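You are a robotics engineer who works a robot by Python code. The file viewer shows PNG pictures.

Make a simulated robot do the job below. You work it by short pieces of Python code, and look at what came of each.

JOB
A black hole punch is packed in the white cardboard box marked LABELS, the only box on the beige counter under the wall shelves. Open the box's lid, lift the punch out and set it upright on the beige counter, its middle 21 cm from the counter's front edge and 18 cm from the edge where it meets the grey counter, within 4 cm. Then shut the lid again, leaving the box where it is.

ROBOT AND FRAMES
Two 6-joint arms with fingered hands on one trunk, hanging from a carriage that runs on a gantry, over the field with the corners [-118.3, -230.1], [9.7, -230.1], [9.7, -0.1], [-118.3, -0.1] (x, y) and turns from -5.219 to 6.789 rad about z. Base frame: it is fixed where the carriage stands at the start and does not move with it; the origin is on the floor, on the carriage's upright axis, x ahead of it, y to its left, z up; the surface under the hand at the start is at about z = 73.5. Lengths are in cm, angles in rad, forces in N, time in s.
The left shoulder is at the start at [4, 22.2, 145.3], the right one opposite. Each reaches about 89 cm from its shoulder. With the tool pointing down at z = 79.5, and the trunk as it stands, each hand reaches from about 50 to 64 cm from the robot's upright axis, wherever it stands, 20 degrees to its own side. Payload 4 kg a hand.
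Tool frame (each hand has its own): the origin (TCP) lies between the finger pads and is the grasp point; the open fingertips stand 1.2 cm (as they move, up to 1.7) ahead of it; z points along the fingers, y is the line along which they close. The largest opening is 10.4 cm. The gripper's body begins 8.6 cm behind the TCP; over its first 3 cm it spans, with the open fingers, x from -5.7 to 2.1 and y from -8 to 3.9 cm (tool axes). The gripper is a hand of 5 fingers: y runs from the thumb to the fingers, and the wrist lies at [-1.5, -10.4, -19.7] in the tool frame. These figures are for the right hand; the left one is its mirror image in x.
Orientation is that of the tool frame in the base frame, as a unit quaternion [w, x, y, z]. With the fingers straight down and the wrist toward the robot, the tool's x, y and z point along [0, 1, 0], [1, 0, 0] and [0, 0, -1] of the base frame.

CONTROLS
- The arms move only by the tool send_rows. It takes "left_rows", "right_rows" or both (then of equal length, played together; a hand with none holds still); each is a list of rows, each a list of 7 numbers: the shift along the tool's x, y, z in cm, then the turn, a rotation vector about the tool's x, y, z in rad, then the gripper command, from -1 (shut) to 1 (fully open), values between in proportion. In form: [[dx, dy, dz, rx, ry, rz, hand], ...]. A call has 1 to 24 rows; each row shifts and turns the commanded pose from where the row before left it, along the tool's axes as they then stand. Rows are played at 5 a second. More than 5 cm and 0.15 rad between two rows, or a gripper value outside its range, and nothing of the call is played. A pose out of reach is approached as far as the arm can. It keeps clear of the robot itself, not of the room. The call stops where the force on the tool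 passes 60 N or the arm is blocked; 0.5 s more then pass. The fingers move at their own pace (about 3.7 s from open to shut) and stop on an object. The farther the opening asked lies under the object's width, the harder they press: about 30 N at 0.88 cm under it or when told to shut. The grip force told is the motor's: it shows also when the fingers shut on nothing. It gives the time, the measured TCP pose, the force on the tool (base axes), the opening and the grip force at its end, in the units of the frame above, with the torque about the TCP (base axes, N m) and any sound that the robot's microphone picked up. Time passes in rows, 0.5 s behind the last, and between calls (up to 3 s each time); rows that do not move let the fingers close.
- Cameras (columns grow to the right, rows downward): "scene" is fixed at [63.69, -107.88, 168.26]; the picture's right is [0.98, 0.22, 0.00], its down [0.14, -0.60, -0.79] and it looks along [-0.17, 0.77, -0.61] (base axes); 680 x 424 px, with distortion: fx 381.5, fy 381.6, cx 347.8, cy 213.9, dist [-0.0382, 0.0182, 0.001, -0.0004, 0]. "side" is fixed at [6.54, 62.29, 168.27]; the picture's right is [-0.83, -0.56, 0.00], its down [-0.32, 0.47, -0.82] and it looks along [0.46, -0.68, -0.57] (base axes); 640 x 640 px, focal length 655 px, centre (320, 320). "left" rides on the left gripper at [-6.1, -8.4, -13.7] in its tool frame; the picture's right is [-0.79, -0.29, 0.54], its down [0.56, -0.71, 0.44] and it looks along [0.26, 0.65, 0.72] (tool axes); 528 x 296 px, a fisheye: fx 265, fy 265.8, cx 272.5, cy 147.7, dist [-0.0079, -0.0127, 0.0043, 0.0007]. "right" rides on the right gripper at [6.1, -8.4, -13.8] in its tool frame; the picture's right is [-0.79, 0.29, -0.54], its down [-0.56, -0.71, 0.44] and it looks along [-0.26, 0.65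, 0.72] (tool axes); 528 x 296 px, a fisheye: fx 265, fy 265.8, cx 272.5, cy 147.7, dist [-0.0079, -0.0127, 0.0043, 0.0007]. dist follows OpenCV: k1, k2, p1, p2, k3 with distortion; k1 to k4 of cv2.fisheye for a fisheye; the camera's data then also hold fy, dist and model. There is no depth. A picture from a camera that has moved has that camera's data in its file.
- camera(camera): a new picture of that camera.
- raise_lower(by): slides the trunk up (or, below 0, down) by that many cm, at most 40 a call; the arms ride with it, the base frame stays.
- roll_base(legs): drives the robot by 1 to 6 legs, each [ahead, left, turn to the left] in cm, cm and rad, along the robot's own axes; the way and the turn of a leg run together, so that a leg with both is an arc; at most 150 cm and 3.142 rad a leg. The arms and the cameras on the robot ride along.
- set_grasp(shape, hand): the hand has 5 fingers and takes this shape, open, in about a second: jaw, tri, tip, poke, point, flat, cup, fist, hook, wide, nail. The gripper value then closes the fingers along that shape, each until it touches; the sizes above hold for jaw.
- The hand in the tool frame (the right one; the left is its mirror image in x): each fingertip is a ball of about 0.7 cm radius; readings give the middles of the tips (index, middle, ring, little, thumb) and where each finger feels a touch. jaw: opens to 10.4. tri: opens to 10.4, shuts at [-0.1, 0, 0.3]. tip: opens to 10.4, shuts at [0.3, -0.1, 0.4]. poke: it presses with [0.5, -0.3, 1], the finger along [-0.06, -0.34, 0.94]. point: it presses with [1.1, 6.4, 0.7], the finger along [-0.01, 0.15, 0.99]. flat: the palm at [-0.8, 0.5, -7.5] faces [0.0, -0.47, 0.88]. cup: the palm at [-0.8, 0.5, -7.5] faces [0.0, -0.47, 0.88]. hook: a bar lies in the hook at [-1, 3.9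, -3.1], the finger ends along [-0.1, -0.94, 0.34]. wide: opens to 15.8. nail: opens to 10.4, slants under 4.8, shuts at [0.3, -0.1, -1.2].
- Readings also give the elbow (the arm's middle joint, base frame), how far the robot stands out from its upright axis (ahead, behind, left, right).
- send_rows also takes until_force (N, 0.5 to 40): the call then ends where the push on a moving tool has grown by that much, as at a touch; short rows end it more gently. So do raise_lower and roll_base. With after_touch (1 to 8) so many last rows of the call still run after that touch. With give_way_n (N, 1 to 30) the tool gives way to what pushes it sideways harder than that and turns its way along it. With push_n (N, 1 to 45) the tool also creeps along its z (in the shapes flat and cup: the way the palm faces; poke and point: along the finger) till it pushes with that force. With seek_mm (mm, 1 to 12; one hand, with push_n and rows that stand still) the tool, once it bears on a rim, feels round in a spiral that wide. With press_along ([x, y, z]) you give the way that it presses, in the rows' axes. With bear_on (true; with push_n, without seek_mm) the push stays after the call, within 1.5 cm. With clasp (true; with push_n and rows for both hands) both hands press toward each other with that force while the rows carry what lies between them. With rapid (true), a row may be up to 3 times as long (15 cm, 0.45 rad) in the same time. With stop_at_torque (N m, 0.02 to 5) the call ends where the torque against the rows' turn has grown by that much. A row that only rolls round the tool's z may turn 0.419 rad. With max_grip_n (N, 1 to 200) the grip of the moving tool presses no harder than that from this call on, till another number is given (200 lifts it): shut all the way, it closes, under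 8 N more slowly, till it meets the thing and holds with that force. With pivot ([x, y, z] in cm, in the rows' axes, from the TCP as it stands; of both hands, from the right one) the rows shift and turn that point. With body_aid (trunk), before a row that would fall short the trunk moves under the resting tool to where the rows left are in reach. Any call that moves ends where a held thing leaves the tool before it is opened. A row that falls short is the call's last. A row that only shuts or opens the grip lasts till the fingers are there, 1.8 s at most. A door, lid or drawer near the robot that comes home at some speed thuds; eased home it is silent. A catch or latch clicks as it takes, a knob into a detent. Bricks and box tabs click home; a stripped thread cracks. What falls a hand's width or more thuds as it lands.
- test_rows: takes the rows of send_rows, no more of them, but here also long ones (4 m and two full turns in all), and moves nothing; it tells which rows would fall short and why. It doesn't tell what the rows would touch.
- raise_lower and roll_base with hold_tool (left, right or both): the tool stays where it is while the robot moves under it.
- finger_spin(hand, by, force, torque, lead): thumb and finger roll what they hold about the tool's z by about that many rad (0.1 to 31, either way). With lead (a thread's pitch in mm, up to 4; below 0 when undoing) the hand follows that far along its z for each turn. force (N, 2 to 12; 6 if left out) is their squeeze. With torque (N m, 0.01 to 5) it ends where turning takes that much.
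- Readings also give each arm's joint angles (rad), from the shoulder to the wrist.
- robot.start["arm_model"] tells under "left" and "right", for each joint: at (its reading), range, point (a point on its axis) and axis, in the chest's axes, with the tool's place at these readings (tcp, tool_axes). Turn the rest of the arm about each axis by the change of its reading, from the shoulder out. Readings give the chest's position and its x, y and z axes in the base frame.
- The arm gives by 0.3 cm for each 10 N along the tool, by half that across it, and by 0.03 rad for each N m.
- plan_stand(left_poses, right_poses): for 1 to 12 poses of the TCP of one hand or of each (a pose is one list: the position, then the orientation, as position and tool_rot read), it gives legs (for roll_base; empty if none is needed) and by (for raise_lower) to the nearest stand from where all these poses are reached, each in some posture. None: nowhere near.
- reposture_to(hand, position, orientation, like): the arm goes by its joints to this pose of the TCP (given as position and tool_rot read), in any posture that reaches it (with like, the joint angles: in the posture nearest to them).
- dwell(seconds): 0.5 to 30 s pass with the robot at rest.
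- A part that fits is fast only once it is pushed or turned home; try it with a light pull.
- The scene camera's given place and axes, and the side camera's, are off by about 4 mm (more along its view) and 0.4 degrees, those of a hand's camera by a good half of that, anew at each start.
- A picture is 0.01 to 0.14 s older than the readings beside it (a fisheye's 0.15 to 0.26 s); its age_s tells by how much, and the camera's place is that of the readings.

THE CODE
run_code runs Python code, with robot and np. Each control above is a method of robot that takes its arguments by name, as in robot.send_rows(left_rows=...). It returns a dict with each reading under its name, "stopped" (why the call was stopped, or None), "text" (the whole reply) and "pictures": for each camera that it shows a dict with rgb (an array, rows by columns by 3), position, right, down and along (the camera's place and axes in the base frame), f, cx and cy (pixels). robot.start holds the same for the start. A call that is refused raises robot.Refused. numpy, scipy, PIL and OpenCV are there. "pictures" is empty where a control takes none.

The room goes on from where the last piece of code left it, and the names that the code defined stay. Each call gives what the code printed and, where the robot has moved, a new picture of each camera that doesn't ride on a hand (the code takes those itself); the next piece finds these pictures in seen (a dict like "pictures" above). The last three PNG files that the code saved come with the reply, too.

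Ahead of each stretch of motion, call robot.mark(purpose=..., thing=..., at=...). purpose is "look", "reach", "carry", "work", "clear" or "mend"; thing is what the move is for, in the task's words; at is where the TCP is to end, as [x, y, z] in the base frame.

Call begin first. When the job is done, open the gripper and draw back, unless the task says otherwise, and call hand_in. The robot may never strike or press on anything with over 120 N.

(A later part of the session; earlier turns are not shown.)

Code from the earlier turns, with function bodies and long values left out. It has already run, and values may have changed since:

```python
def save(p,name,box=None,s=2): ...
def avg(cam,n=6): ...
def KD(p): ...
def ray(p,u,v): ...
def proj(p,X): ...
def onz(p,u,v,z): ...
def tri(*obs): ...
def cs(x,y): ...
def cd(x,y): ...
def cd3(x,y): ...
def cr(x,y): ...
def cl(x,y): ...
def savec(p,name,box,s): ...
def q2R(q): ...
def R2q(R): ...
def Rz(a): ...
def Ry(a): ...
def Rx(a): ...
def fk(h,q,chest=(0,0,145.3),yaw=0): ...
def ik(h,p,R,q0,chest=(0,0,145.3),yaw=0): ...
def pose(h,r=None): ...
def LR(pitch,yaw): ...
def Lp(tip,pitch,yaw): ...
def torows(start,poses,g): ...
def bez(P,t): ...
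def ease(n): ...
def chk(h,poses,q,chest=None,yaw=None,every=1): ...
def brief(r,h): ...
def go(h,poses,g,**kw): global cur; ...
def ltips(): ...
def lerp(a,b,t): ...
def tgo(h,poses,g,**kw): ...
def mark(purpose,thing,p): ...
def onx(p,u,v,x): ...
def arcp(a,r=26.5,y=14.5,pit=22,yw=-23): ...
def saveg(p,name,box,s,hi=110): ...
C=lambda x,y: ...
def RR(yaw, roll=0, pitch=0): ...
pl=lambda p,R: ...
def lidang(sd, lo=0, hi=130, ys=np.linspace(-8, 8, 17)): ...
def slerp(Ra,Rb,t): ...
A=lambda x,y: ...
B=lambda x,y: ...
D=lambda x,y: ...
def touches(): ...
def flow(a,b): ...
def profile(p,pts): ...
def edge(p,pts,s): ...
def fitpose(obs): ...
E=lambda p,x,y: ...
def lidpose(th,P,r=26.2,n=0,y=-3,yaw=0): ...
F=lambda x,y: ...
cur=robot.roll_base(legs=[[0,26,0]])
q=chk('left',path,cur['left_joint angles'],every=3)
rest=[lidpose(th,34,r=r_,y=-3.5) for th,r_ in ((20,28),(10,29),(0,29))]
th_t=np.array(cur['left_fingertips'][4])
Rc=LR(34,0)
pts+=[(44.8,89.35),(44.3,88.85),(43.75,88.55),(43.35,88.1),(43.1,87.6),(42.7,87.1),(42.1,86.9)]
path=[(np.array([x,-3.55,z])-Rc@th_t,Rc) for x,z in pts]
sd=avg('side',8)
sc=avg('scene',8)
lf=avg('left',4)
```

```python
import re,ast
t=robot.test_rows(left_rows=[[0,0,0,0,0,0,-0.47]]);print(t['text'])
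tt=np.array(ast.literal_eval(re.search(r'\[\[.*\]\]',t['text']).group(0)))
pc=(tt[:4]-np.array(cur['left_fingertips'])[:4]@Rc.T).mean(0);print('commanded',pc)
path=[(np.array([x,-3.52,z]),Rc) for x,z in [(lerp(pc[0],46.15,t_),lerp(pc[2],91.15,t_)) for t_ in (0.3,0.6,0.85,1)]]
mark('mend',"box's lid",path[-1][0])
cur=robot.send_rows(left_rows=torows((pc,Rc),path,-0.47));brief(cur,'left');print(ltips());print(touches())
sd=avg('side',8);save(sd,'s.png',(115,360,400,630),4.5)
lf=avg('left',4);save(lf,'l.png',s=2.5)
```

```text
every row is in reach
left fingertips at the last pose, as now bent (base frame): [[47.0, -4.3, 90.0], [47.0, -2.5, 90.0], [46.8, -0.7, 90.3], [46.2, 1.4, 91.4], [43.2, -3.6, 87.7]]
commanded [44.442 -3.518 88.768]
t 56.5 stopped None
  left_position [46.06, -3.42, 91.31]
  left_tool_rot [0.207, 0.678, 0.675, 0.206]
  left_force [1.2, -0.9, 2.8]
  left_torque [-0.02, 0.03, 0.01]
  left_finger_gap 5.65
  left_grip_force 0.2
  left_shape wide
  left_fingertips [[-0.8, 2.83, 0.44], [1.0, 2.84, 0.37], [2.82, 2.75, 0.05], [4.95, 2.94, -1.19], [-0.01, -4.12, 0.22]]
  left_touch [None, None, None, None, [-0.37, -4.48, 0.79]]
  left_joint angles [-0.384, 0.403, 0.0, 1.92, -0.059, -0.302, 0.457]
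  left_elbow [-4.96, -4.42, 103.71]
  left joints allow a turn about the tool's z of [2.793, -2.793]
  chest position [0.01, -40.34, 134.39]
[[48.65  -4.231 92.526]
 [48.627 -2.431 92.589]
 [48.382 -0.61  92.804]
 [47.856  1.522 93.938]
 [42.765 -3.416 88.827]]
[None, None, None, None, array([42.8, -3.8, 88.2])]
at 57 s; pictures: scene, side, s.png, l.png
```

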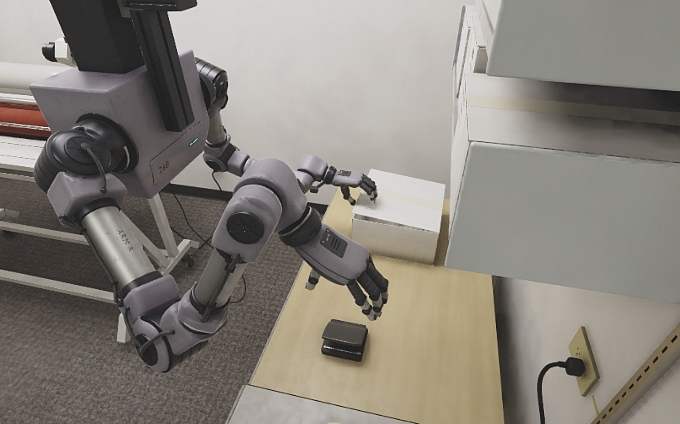

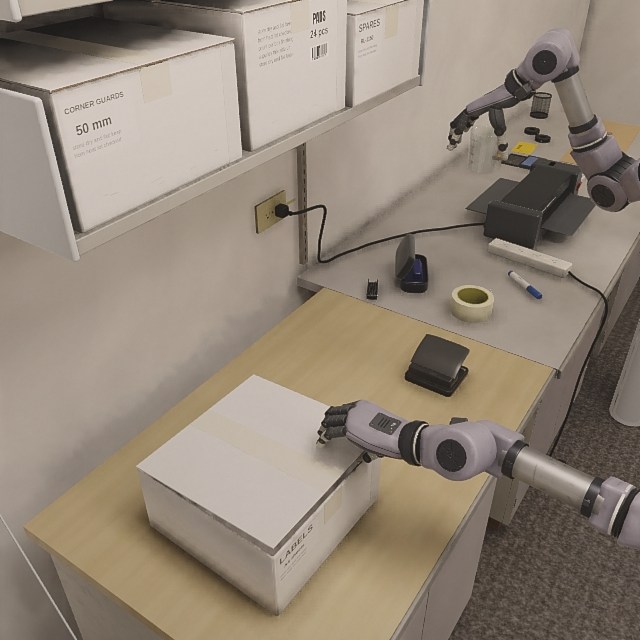

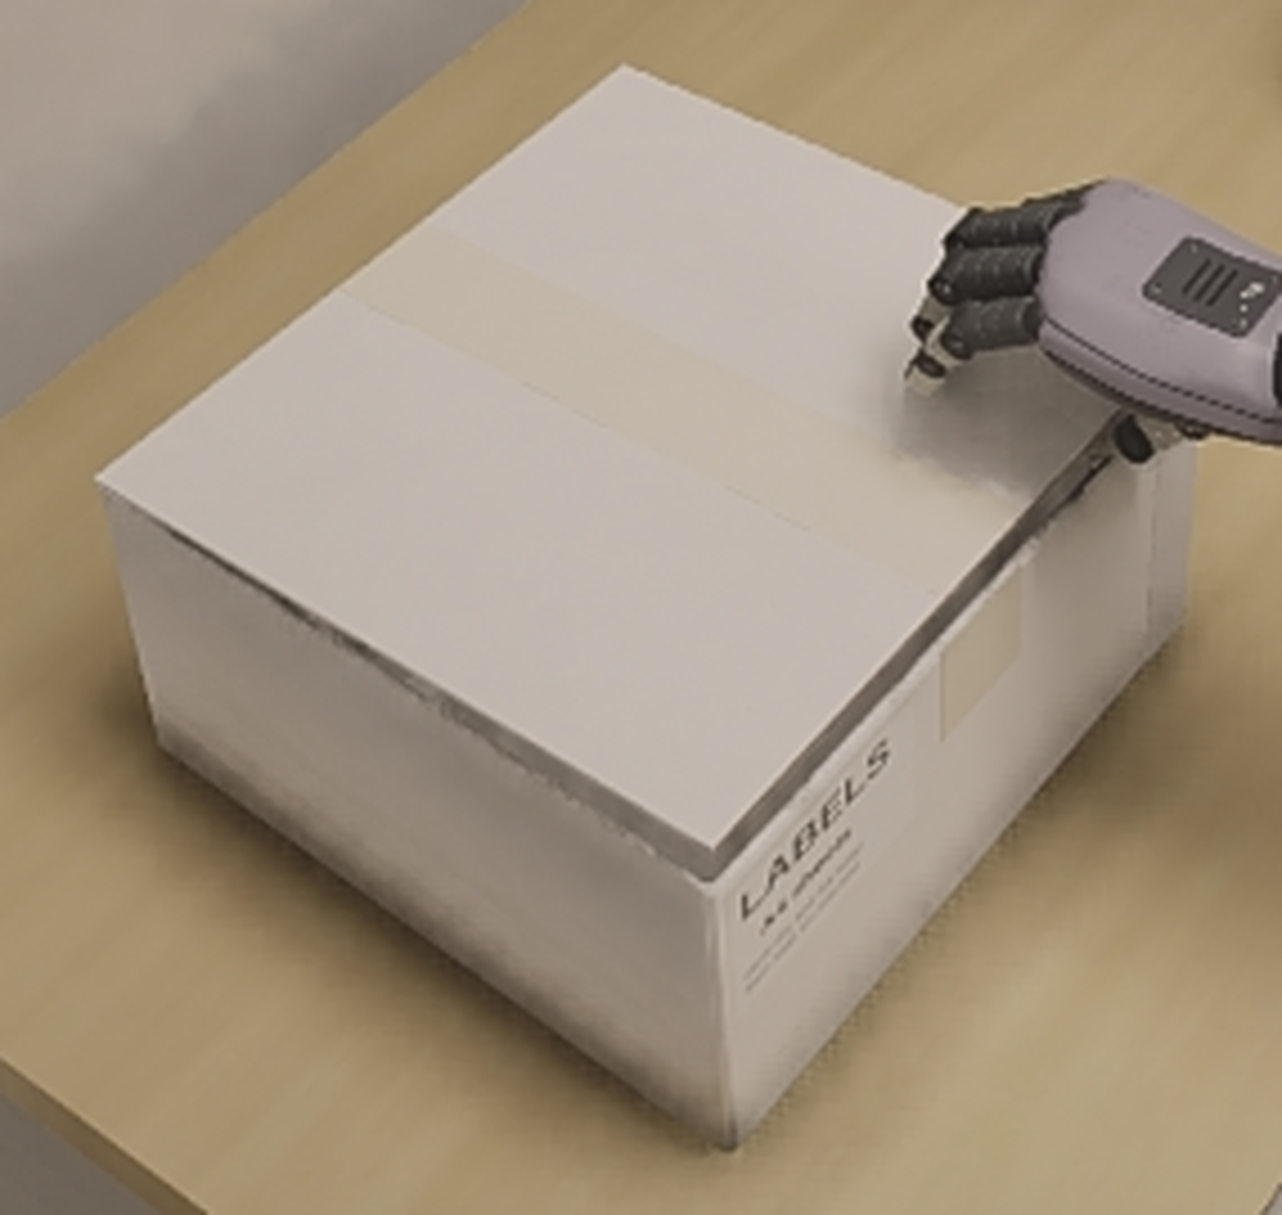

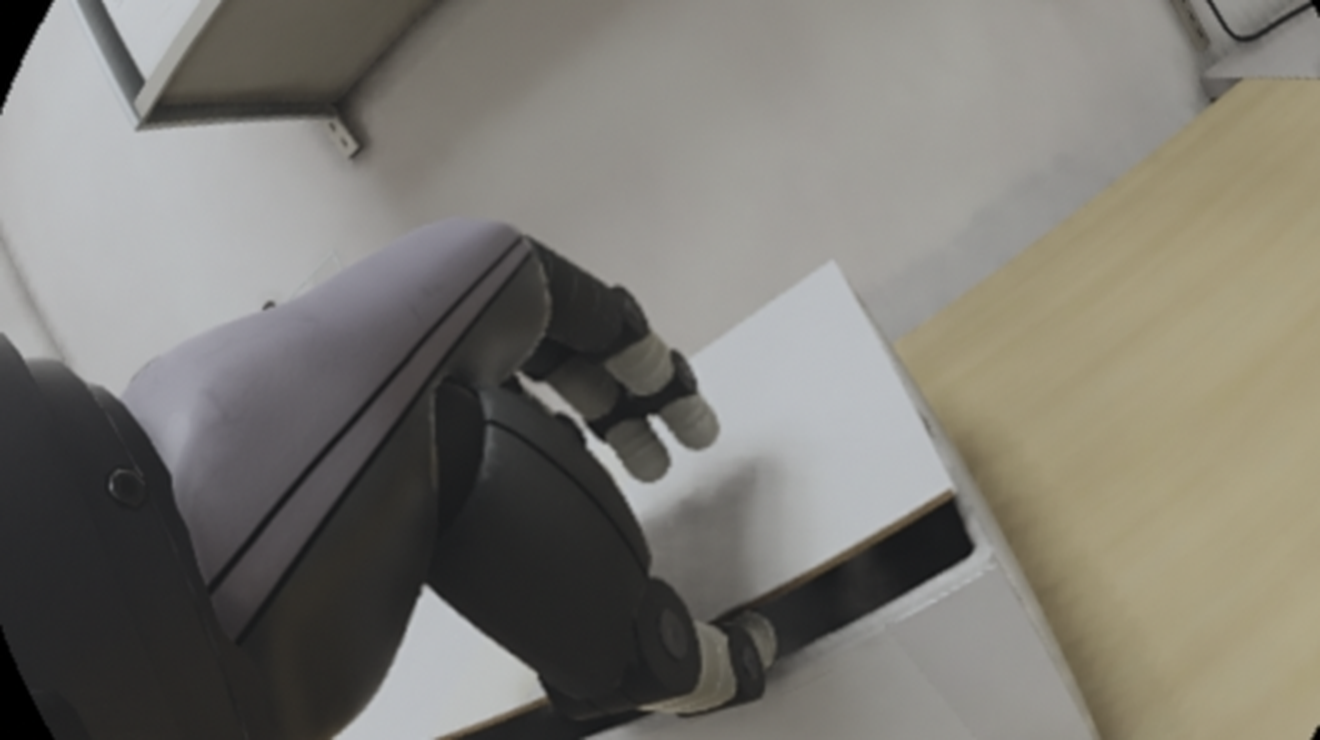

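```python
sd=avg('side',8);sc=avg('scene',8)
save(sd,'s.png',(115,360,400,630),4.5);save(sc,'c.png',(320,150,480,280),8)
Z=lambda x,y:(sd,115+x/4.5-.5,360+y/4.5-.5)
print('now  FL bot',onz(*Z(735,1152),73.5),'BL bot',onz(*Z(160,745),73.5),'FR bot',onz(*Z(1186,625),73.5),'BL top',onz(*Z(96,478),88),'BR top',onz(*Z(624,64),88))
print('was  FL bot',onz(sd,274.5,614.3,73.5),'BL bot',onz(sd,143.5,528.8,73.5),'FR bot',onz(sd,240+916/7-.5,470+165/7-.5,73.5),'BL top',onz(sd,128.5,470.5,88),'BR top',onz(sd,243,375,88))
```

```text
now  FL bot [43.796 19.115 73.5  ] BL bot [72.437 18.313 73.5  ] FR bot [42.449 -9.206 73.5  ] BL top [72.877 18.112 88.   ] BR top [ 71.919 -10.893  88.   ]
was  FL bot [44.339 19.248 73.5  ] BL bot [72.798 19.509 73.5  ] FR bot [44.235 -9.476 73.5  ] BL top [73.084 19.49  88.   ] BR top [73.286 -9.498 88.   ]
at 57 s; pictures: s.png, c.png
```

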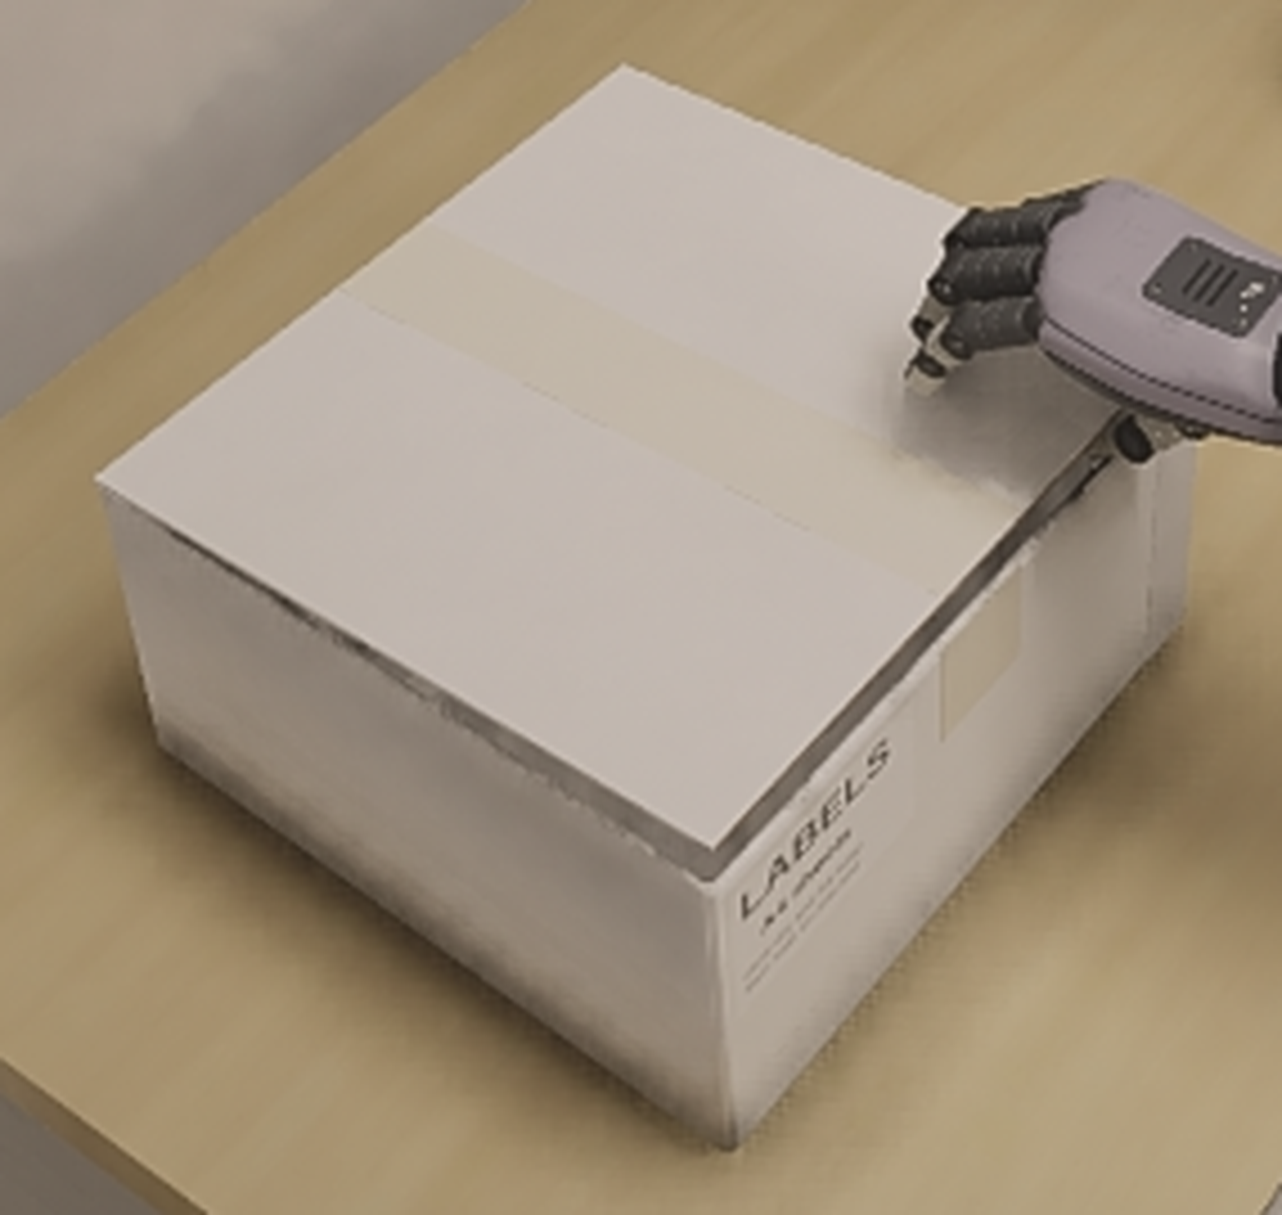

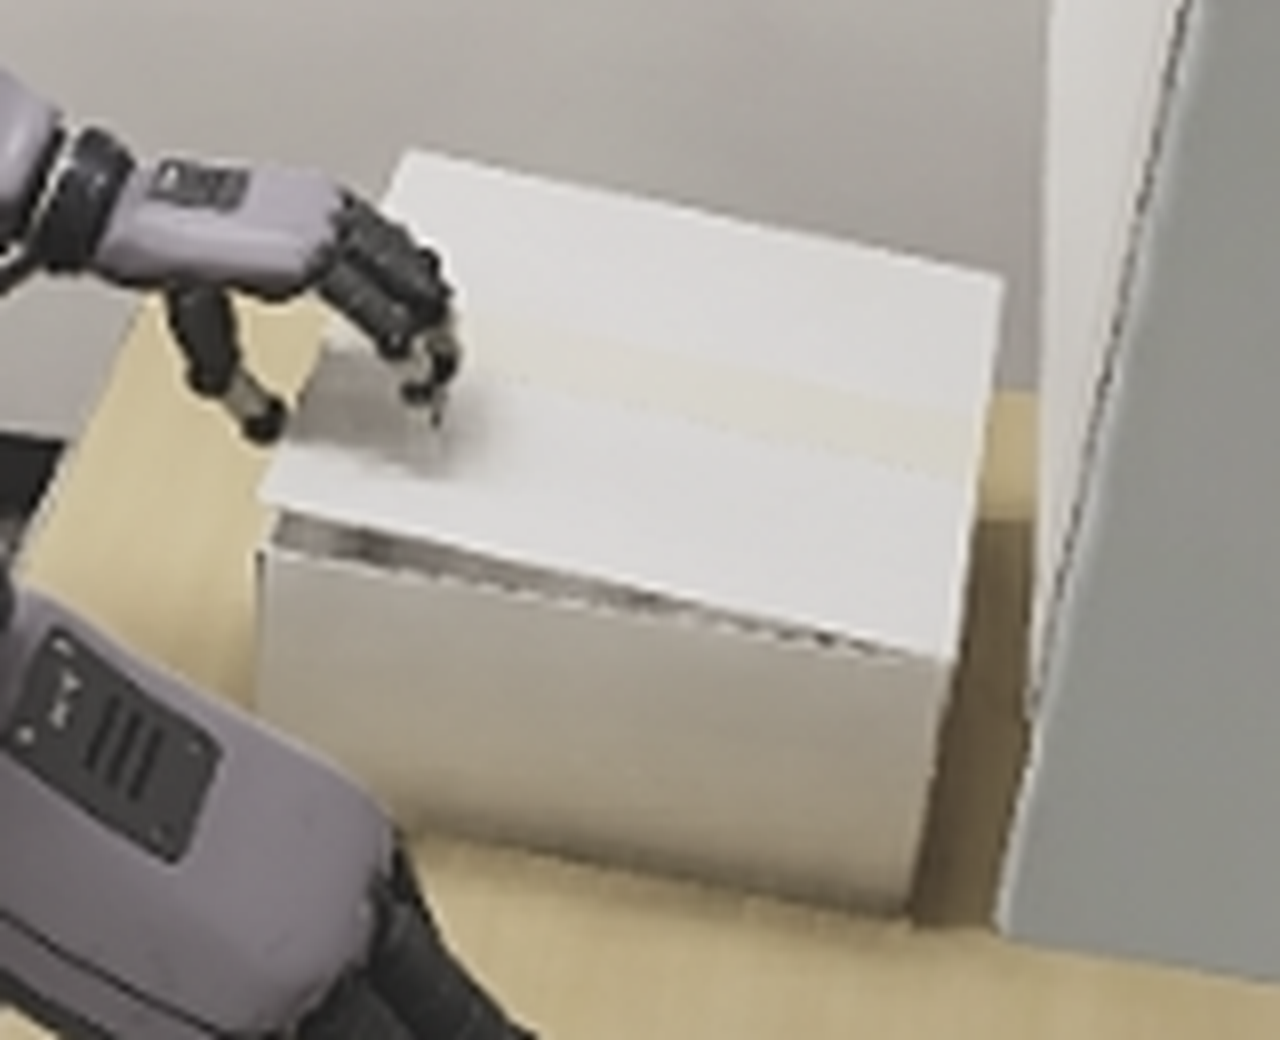

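```python
p0,R0=pose('left')
path=[(p0+np.array(d),R0) for d in ([0.25,0,0.3],[0.4,0,0.75])]
mark('mend',"box's lid",path[-1][0])
tgo('left',path,-0.47);print(ltips());print(touches())
assert 'left_touch' not in cur or cur['left_touch'][4] is None or touches()[4][2]>89
p0,R0=pose('left');th=ltips()[4]
dx=th[0]-41.0;dz=min(0,89.15-th[2])
path=[(p0+np.array([-dx*t_,0,dz*min(1,t_*1.4)]),R0) for t_ in (0.15,0.33,0.5,0.66,0.82,1)]
mark('work',"box's lid",path[-1][0])
tgo('left',path,-0.47,until_force=3);print(ltips());print(touches());print(cur['text'][-200:])
sd=avg('side',8);sc=avg('scene',8)
save(sd,'s.png',(115,360,400,630),4.5);save(sc,'c.png',(320,150,480,280),8)
lf=avg('left',4);save(lf,'l.png',s=2.5)
```

```text
t 58.0 stopped None
  left_position [46.5, -3.44, 91.86]
  left_tool_rot [0.207, 0.677, 0.675, 0.208]
  left_force [-1.1, 0.8, 0.1]
  left_torque [0.0, 0.03, -0.03]
  left_finger_gap 4.02
  left_grip_force 0.2
  left_shape wide
  left_fingertips [[-0.8, 2.83, 0.44], [1.0, 2.84, 0.37], [2.82, 2.75, 0.05], [4.95, 2.94, -1.19], [0.03, -2.51, 0.32]]
  left_joint angles [-0.372, 0.405, 0.0, 1.929, -0.051, -0.318, 0.452]
  left_elbow [-4.68, -4.41, 103.83]
  left joints allow a turn about the tool's z of [2.618, -2.618]
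  chest position [-0.03, -40.36, 134.41]
[[49.088 -4.249 93.082]
 [49.061 -2.449 93.149]
 [48.811 -0.629 93.368]
 [48.277  1.5   94.505]
 [44.602 -3.402 90.187]]
[]
t 60.8 stopped None
  left_position [42.87, -3.54, 90.73]
  left_tool_rot [0.207, 0.677, 0.675, 0.208]
  left_force [-1.0, 0.1, -0.1]
  left_torque [0.01, -0.03, -0.03]
  left_finger_gap 4.19
  left_grip_force 0.1
  left_shape wide
  left_fingertips [[-0.8, 2.83, 0.44], [1.0, 2.84, 0.37], [2.82, 2.75, 0.05], [4.95, 2.94, -1.19], [0.0, -2.99, 0.29]]
  left_joint angles [-0.489, 0.438, 0.0, 1.909, -0.333, -0.202, 0.757]
  left_elbow [-7.72, -3.73, 105.54]
  left joints allow a turn about the tool's z of [0.0, -2.618]
  chest position [-0.03, -40.35, 134.41]
  heard thud
[[45.458 -4.349 91.952]
 [45.431 -2.549 92.019]
 [45.181 -0.729 92.238]
 [44.647  1.4   93.375]
 [40.558 -3.531 88.812]]
[]
bot x, y, heading: [-0.31, -40.41, -0.0]
stands out: [61.4, 14.5, 43.6, 44.7]
chest position: [-0.03, -40.35, 134.41]
chest axes: [[1.0, 0.0001, 0.0], [-0.0001, 1.0, 0.0], [0.0, 0.0, 1.0]]
heard: thud
at 61 s; pictures: scene, side, s.png, c.png, l.png
```

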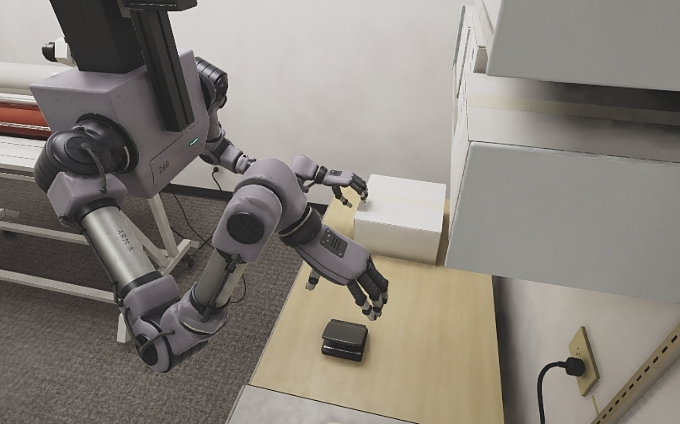

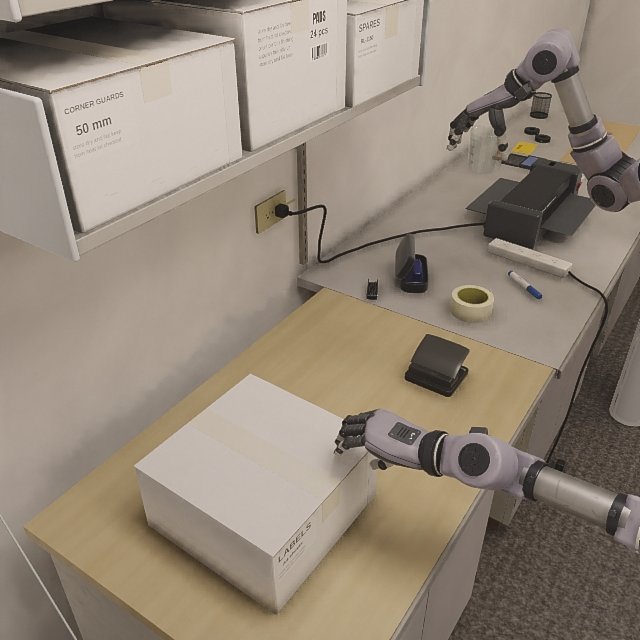

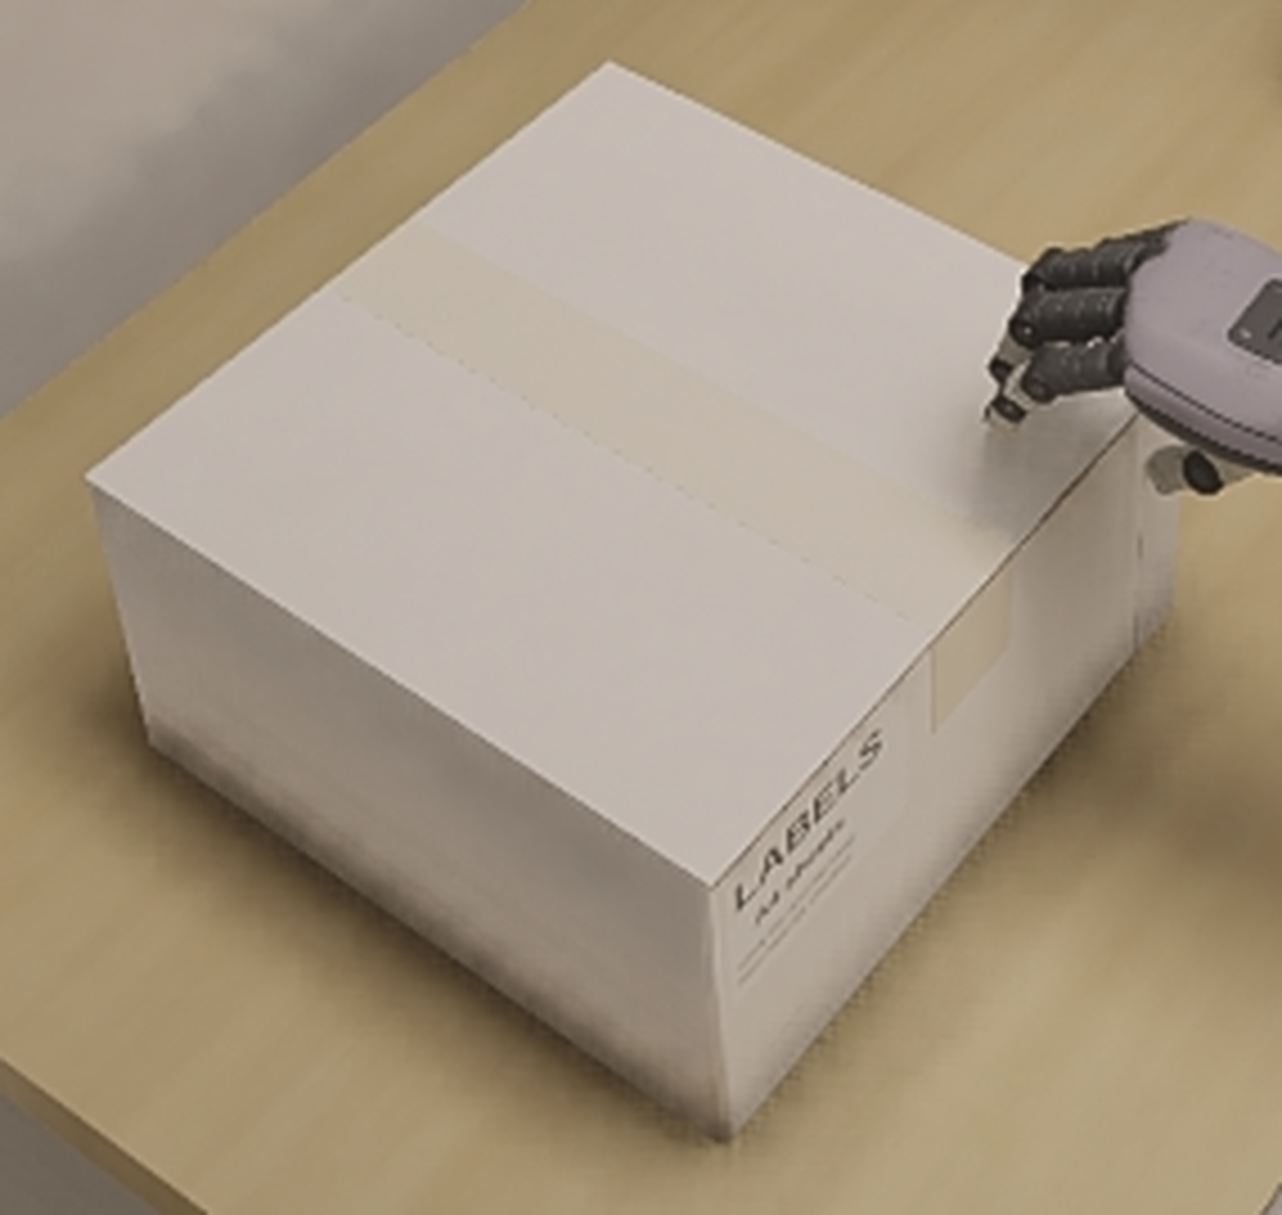

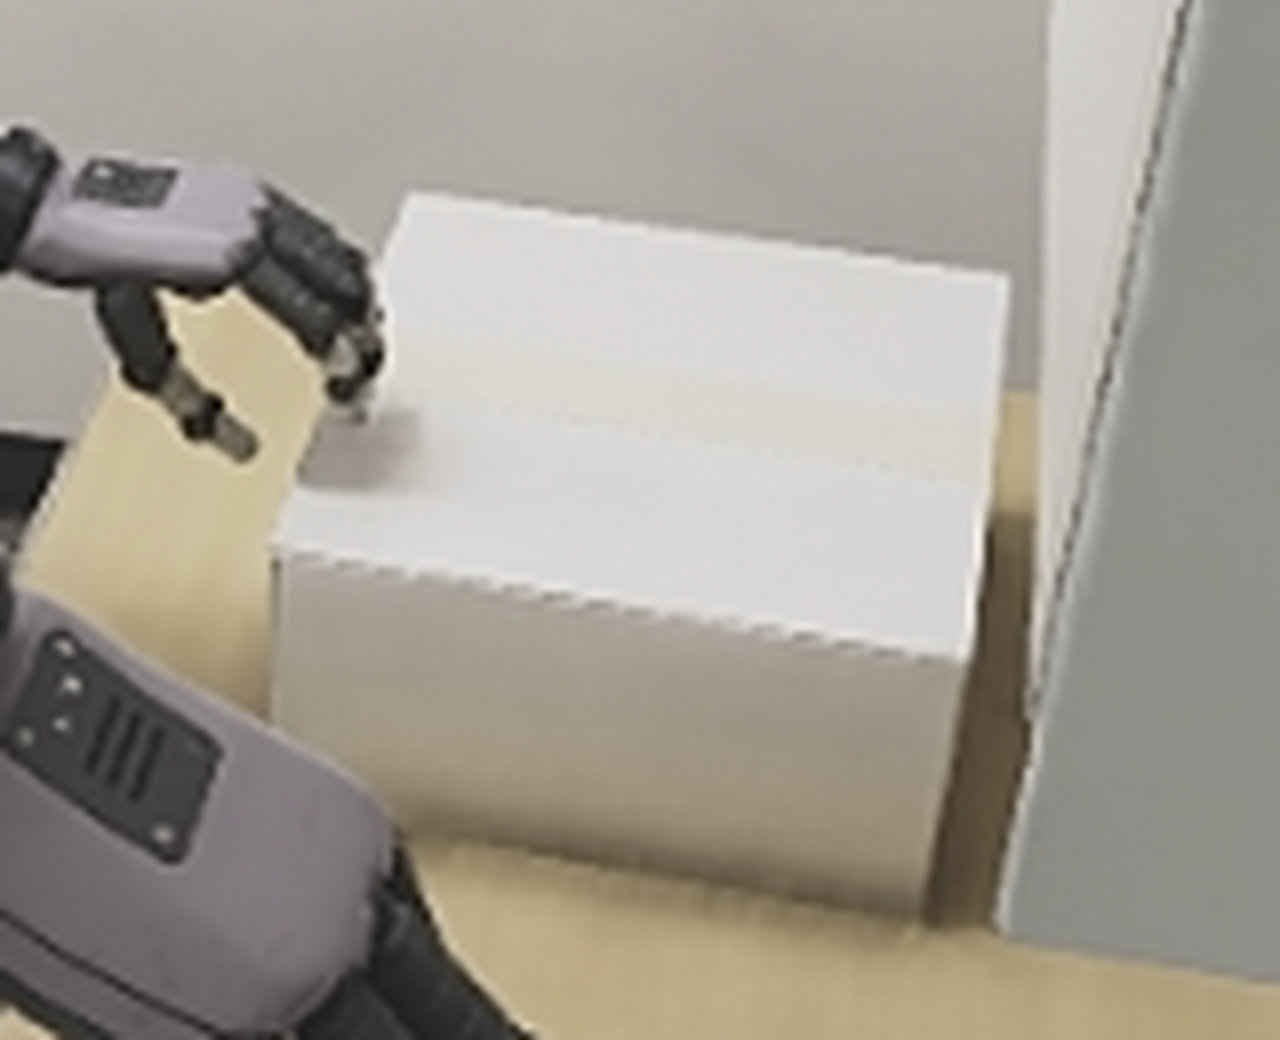

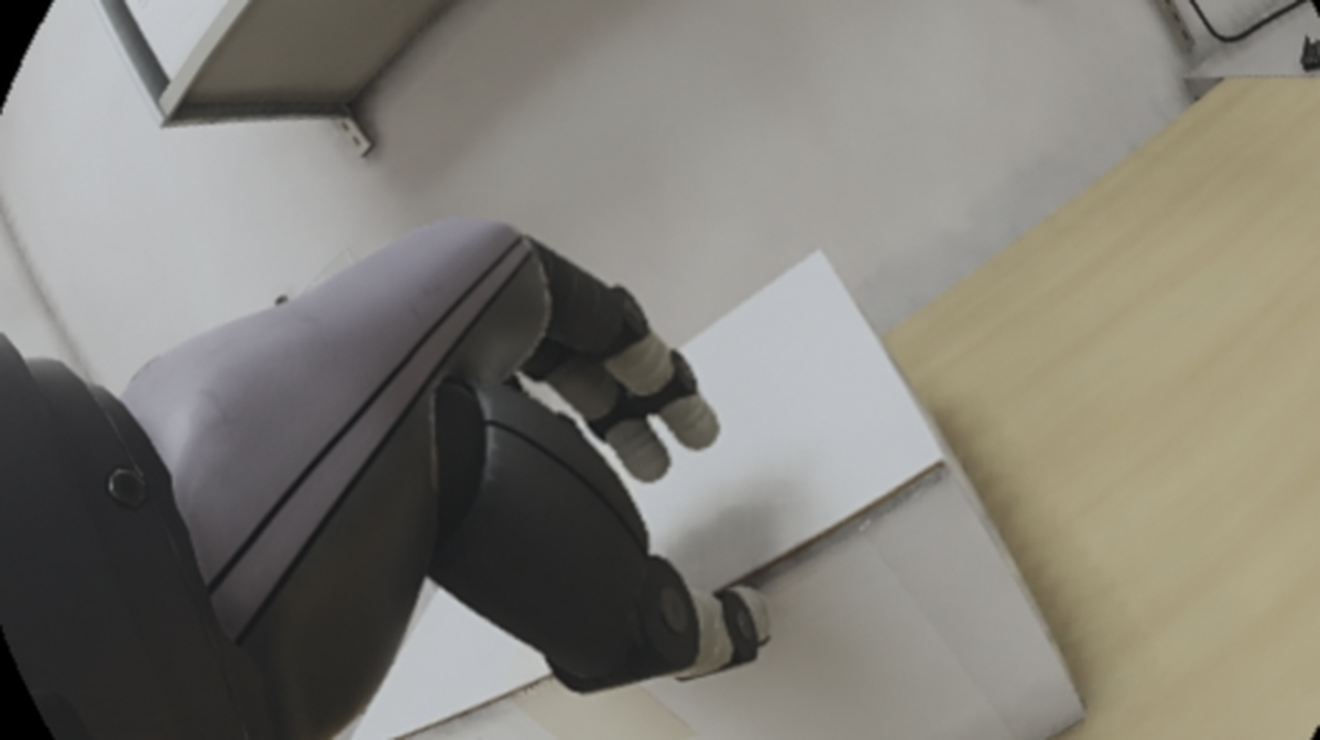

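```python
p0,R0=pose('left');pe=np.array([38.,-8,106])
path=[(lerp(p0,pe,t),slerp(R0,LR(25,0),t)) for t in ease(8)]
mark('clear',"box's lid",pe)
tgo('left',path,0.4)
sd=avg('side',8);sc=avg('scene',8)
now=np.array([onz(*Z(728,1141),73.5),onz(*Z(150,745),73.5),onz(*Z(1172,612),73.5),onz(*Z(610,61),88)])
was=np.array([onz(sd,274.5,614.3,73.5),onz(sd,143.5,528.8,73.5),onz(sd,240+916/7-.5,470+165/7-.5,73.5),onz(sd,243,375,88)])
print('box corner shifts',(now-was)[:,:2],'centre',(now-was).mean(0))
save(sd,'s.png',(100,280,580,640),2.8)
```

```text
t 63.0 stopped None
  left_position [38.07, -7.87, 106.12]
  left_tool_rot [0.154, 0.689, 0.691, 0.153]
  left_force [0.3, 0.1, 0.3]
  left_torque [-0.01, 0.02, 0.01]
  left_finger_gap 10.87
  left_grip_force 0.1
  left_shape wide
  left_fingertips [[-1.09, 5.7, 0.34], [0.96, 6.22, 0.18], [3.13, 6.21, -0.15], [5.35, 5.24, -1.74], [0.08, -6.34, 0.01]]
  left_joint angles [-0.775, 1.096, 0.0, 2.512, -0.347, -0.838, 1.319]
  left_elbow [-4.9, 12.45, 120.85]
  left joints allow a turn about the tool's z of [0.0, 0.0]
  chest position [-0.03, -40.36, 134.44]
box corner shifts [[-0.102 -0.317]
 [-0.04  -0.978]
 [-0.982  0.014]
 [-0.746 -1.215]] centre [-0.467 -0.624  0.   ]
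at 63 s; pictures: scene, side, s.png
```

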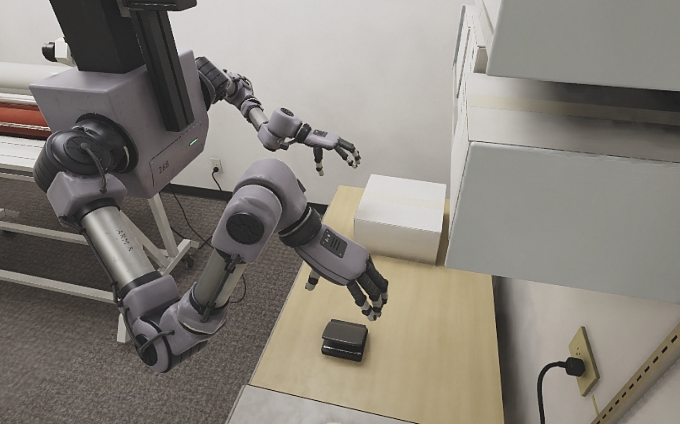

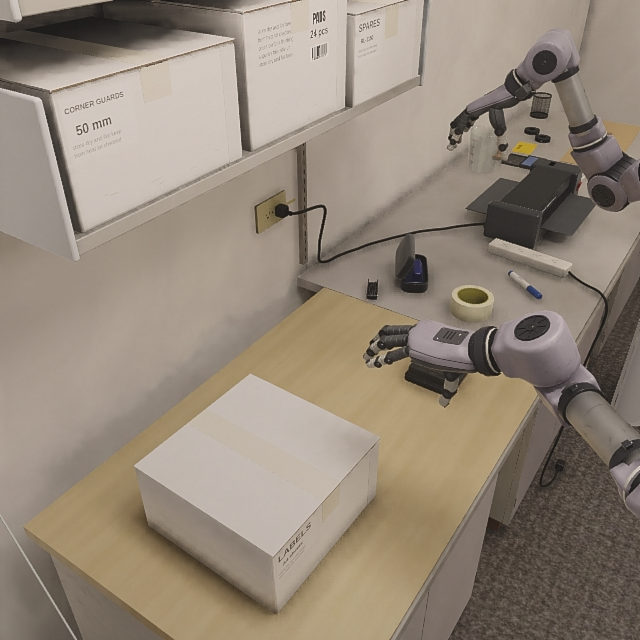

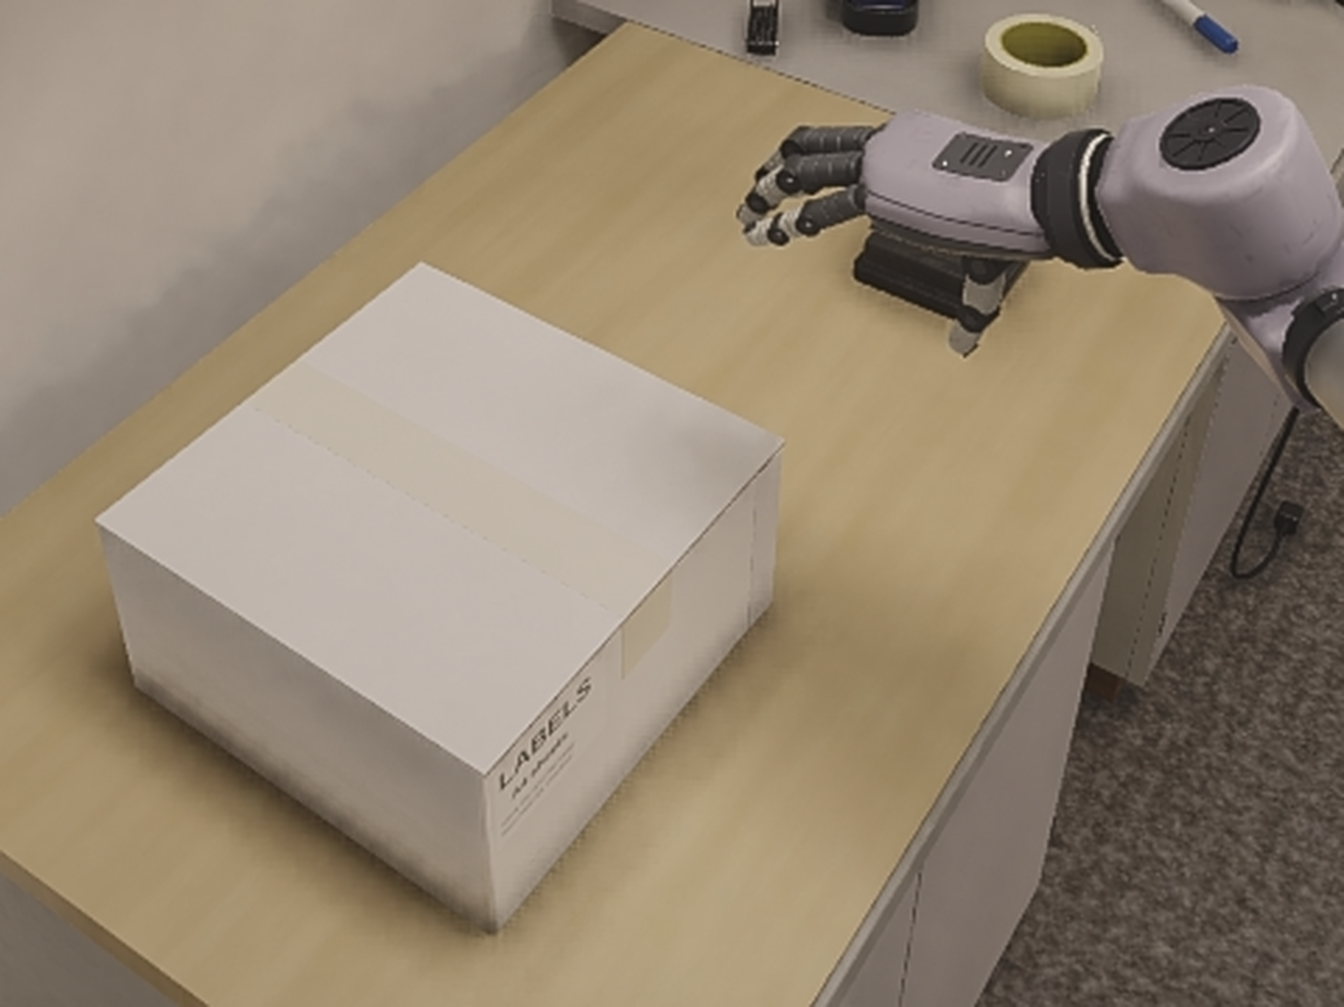

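Request:
hand_in()

```text
Handed in.
```

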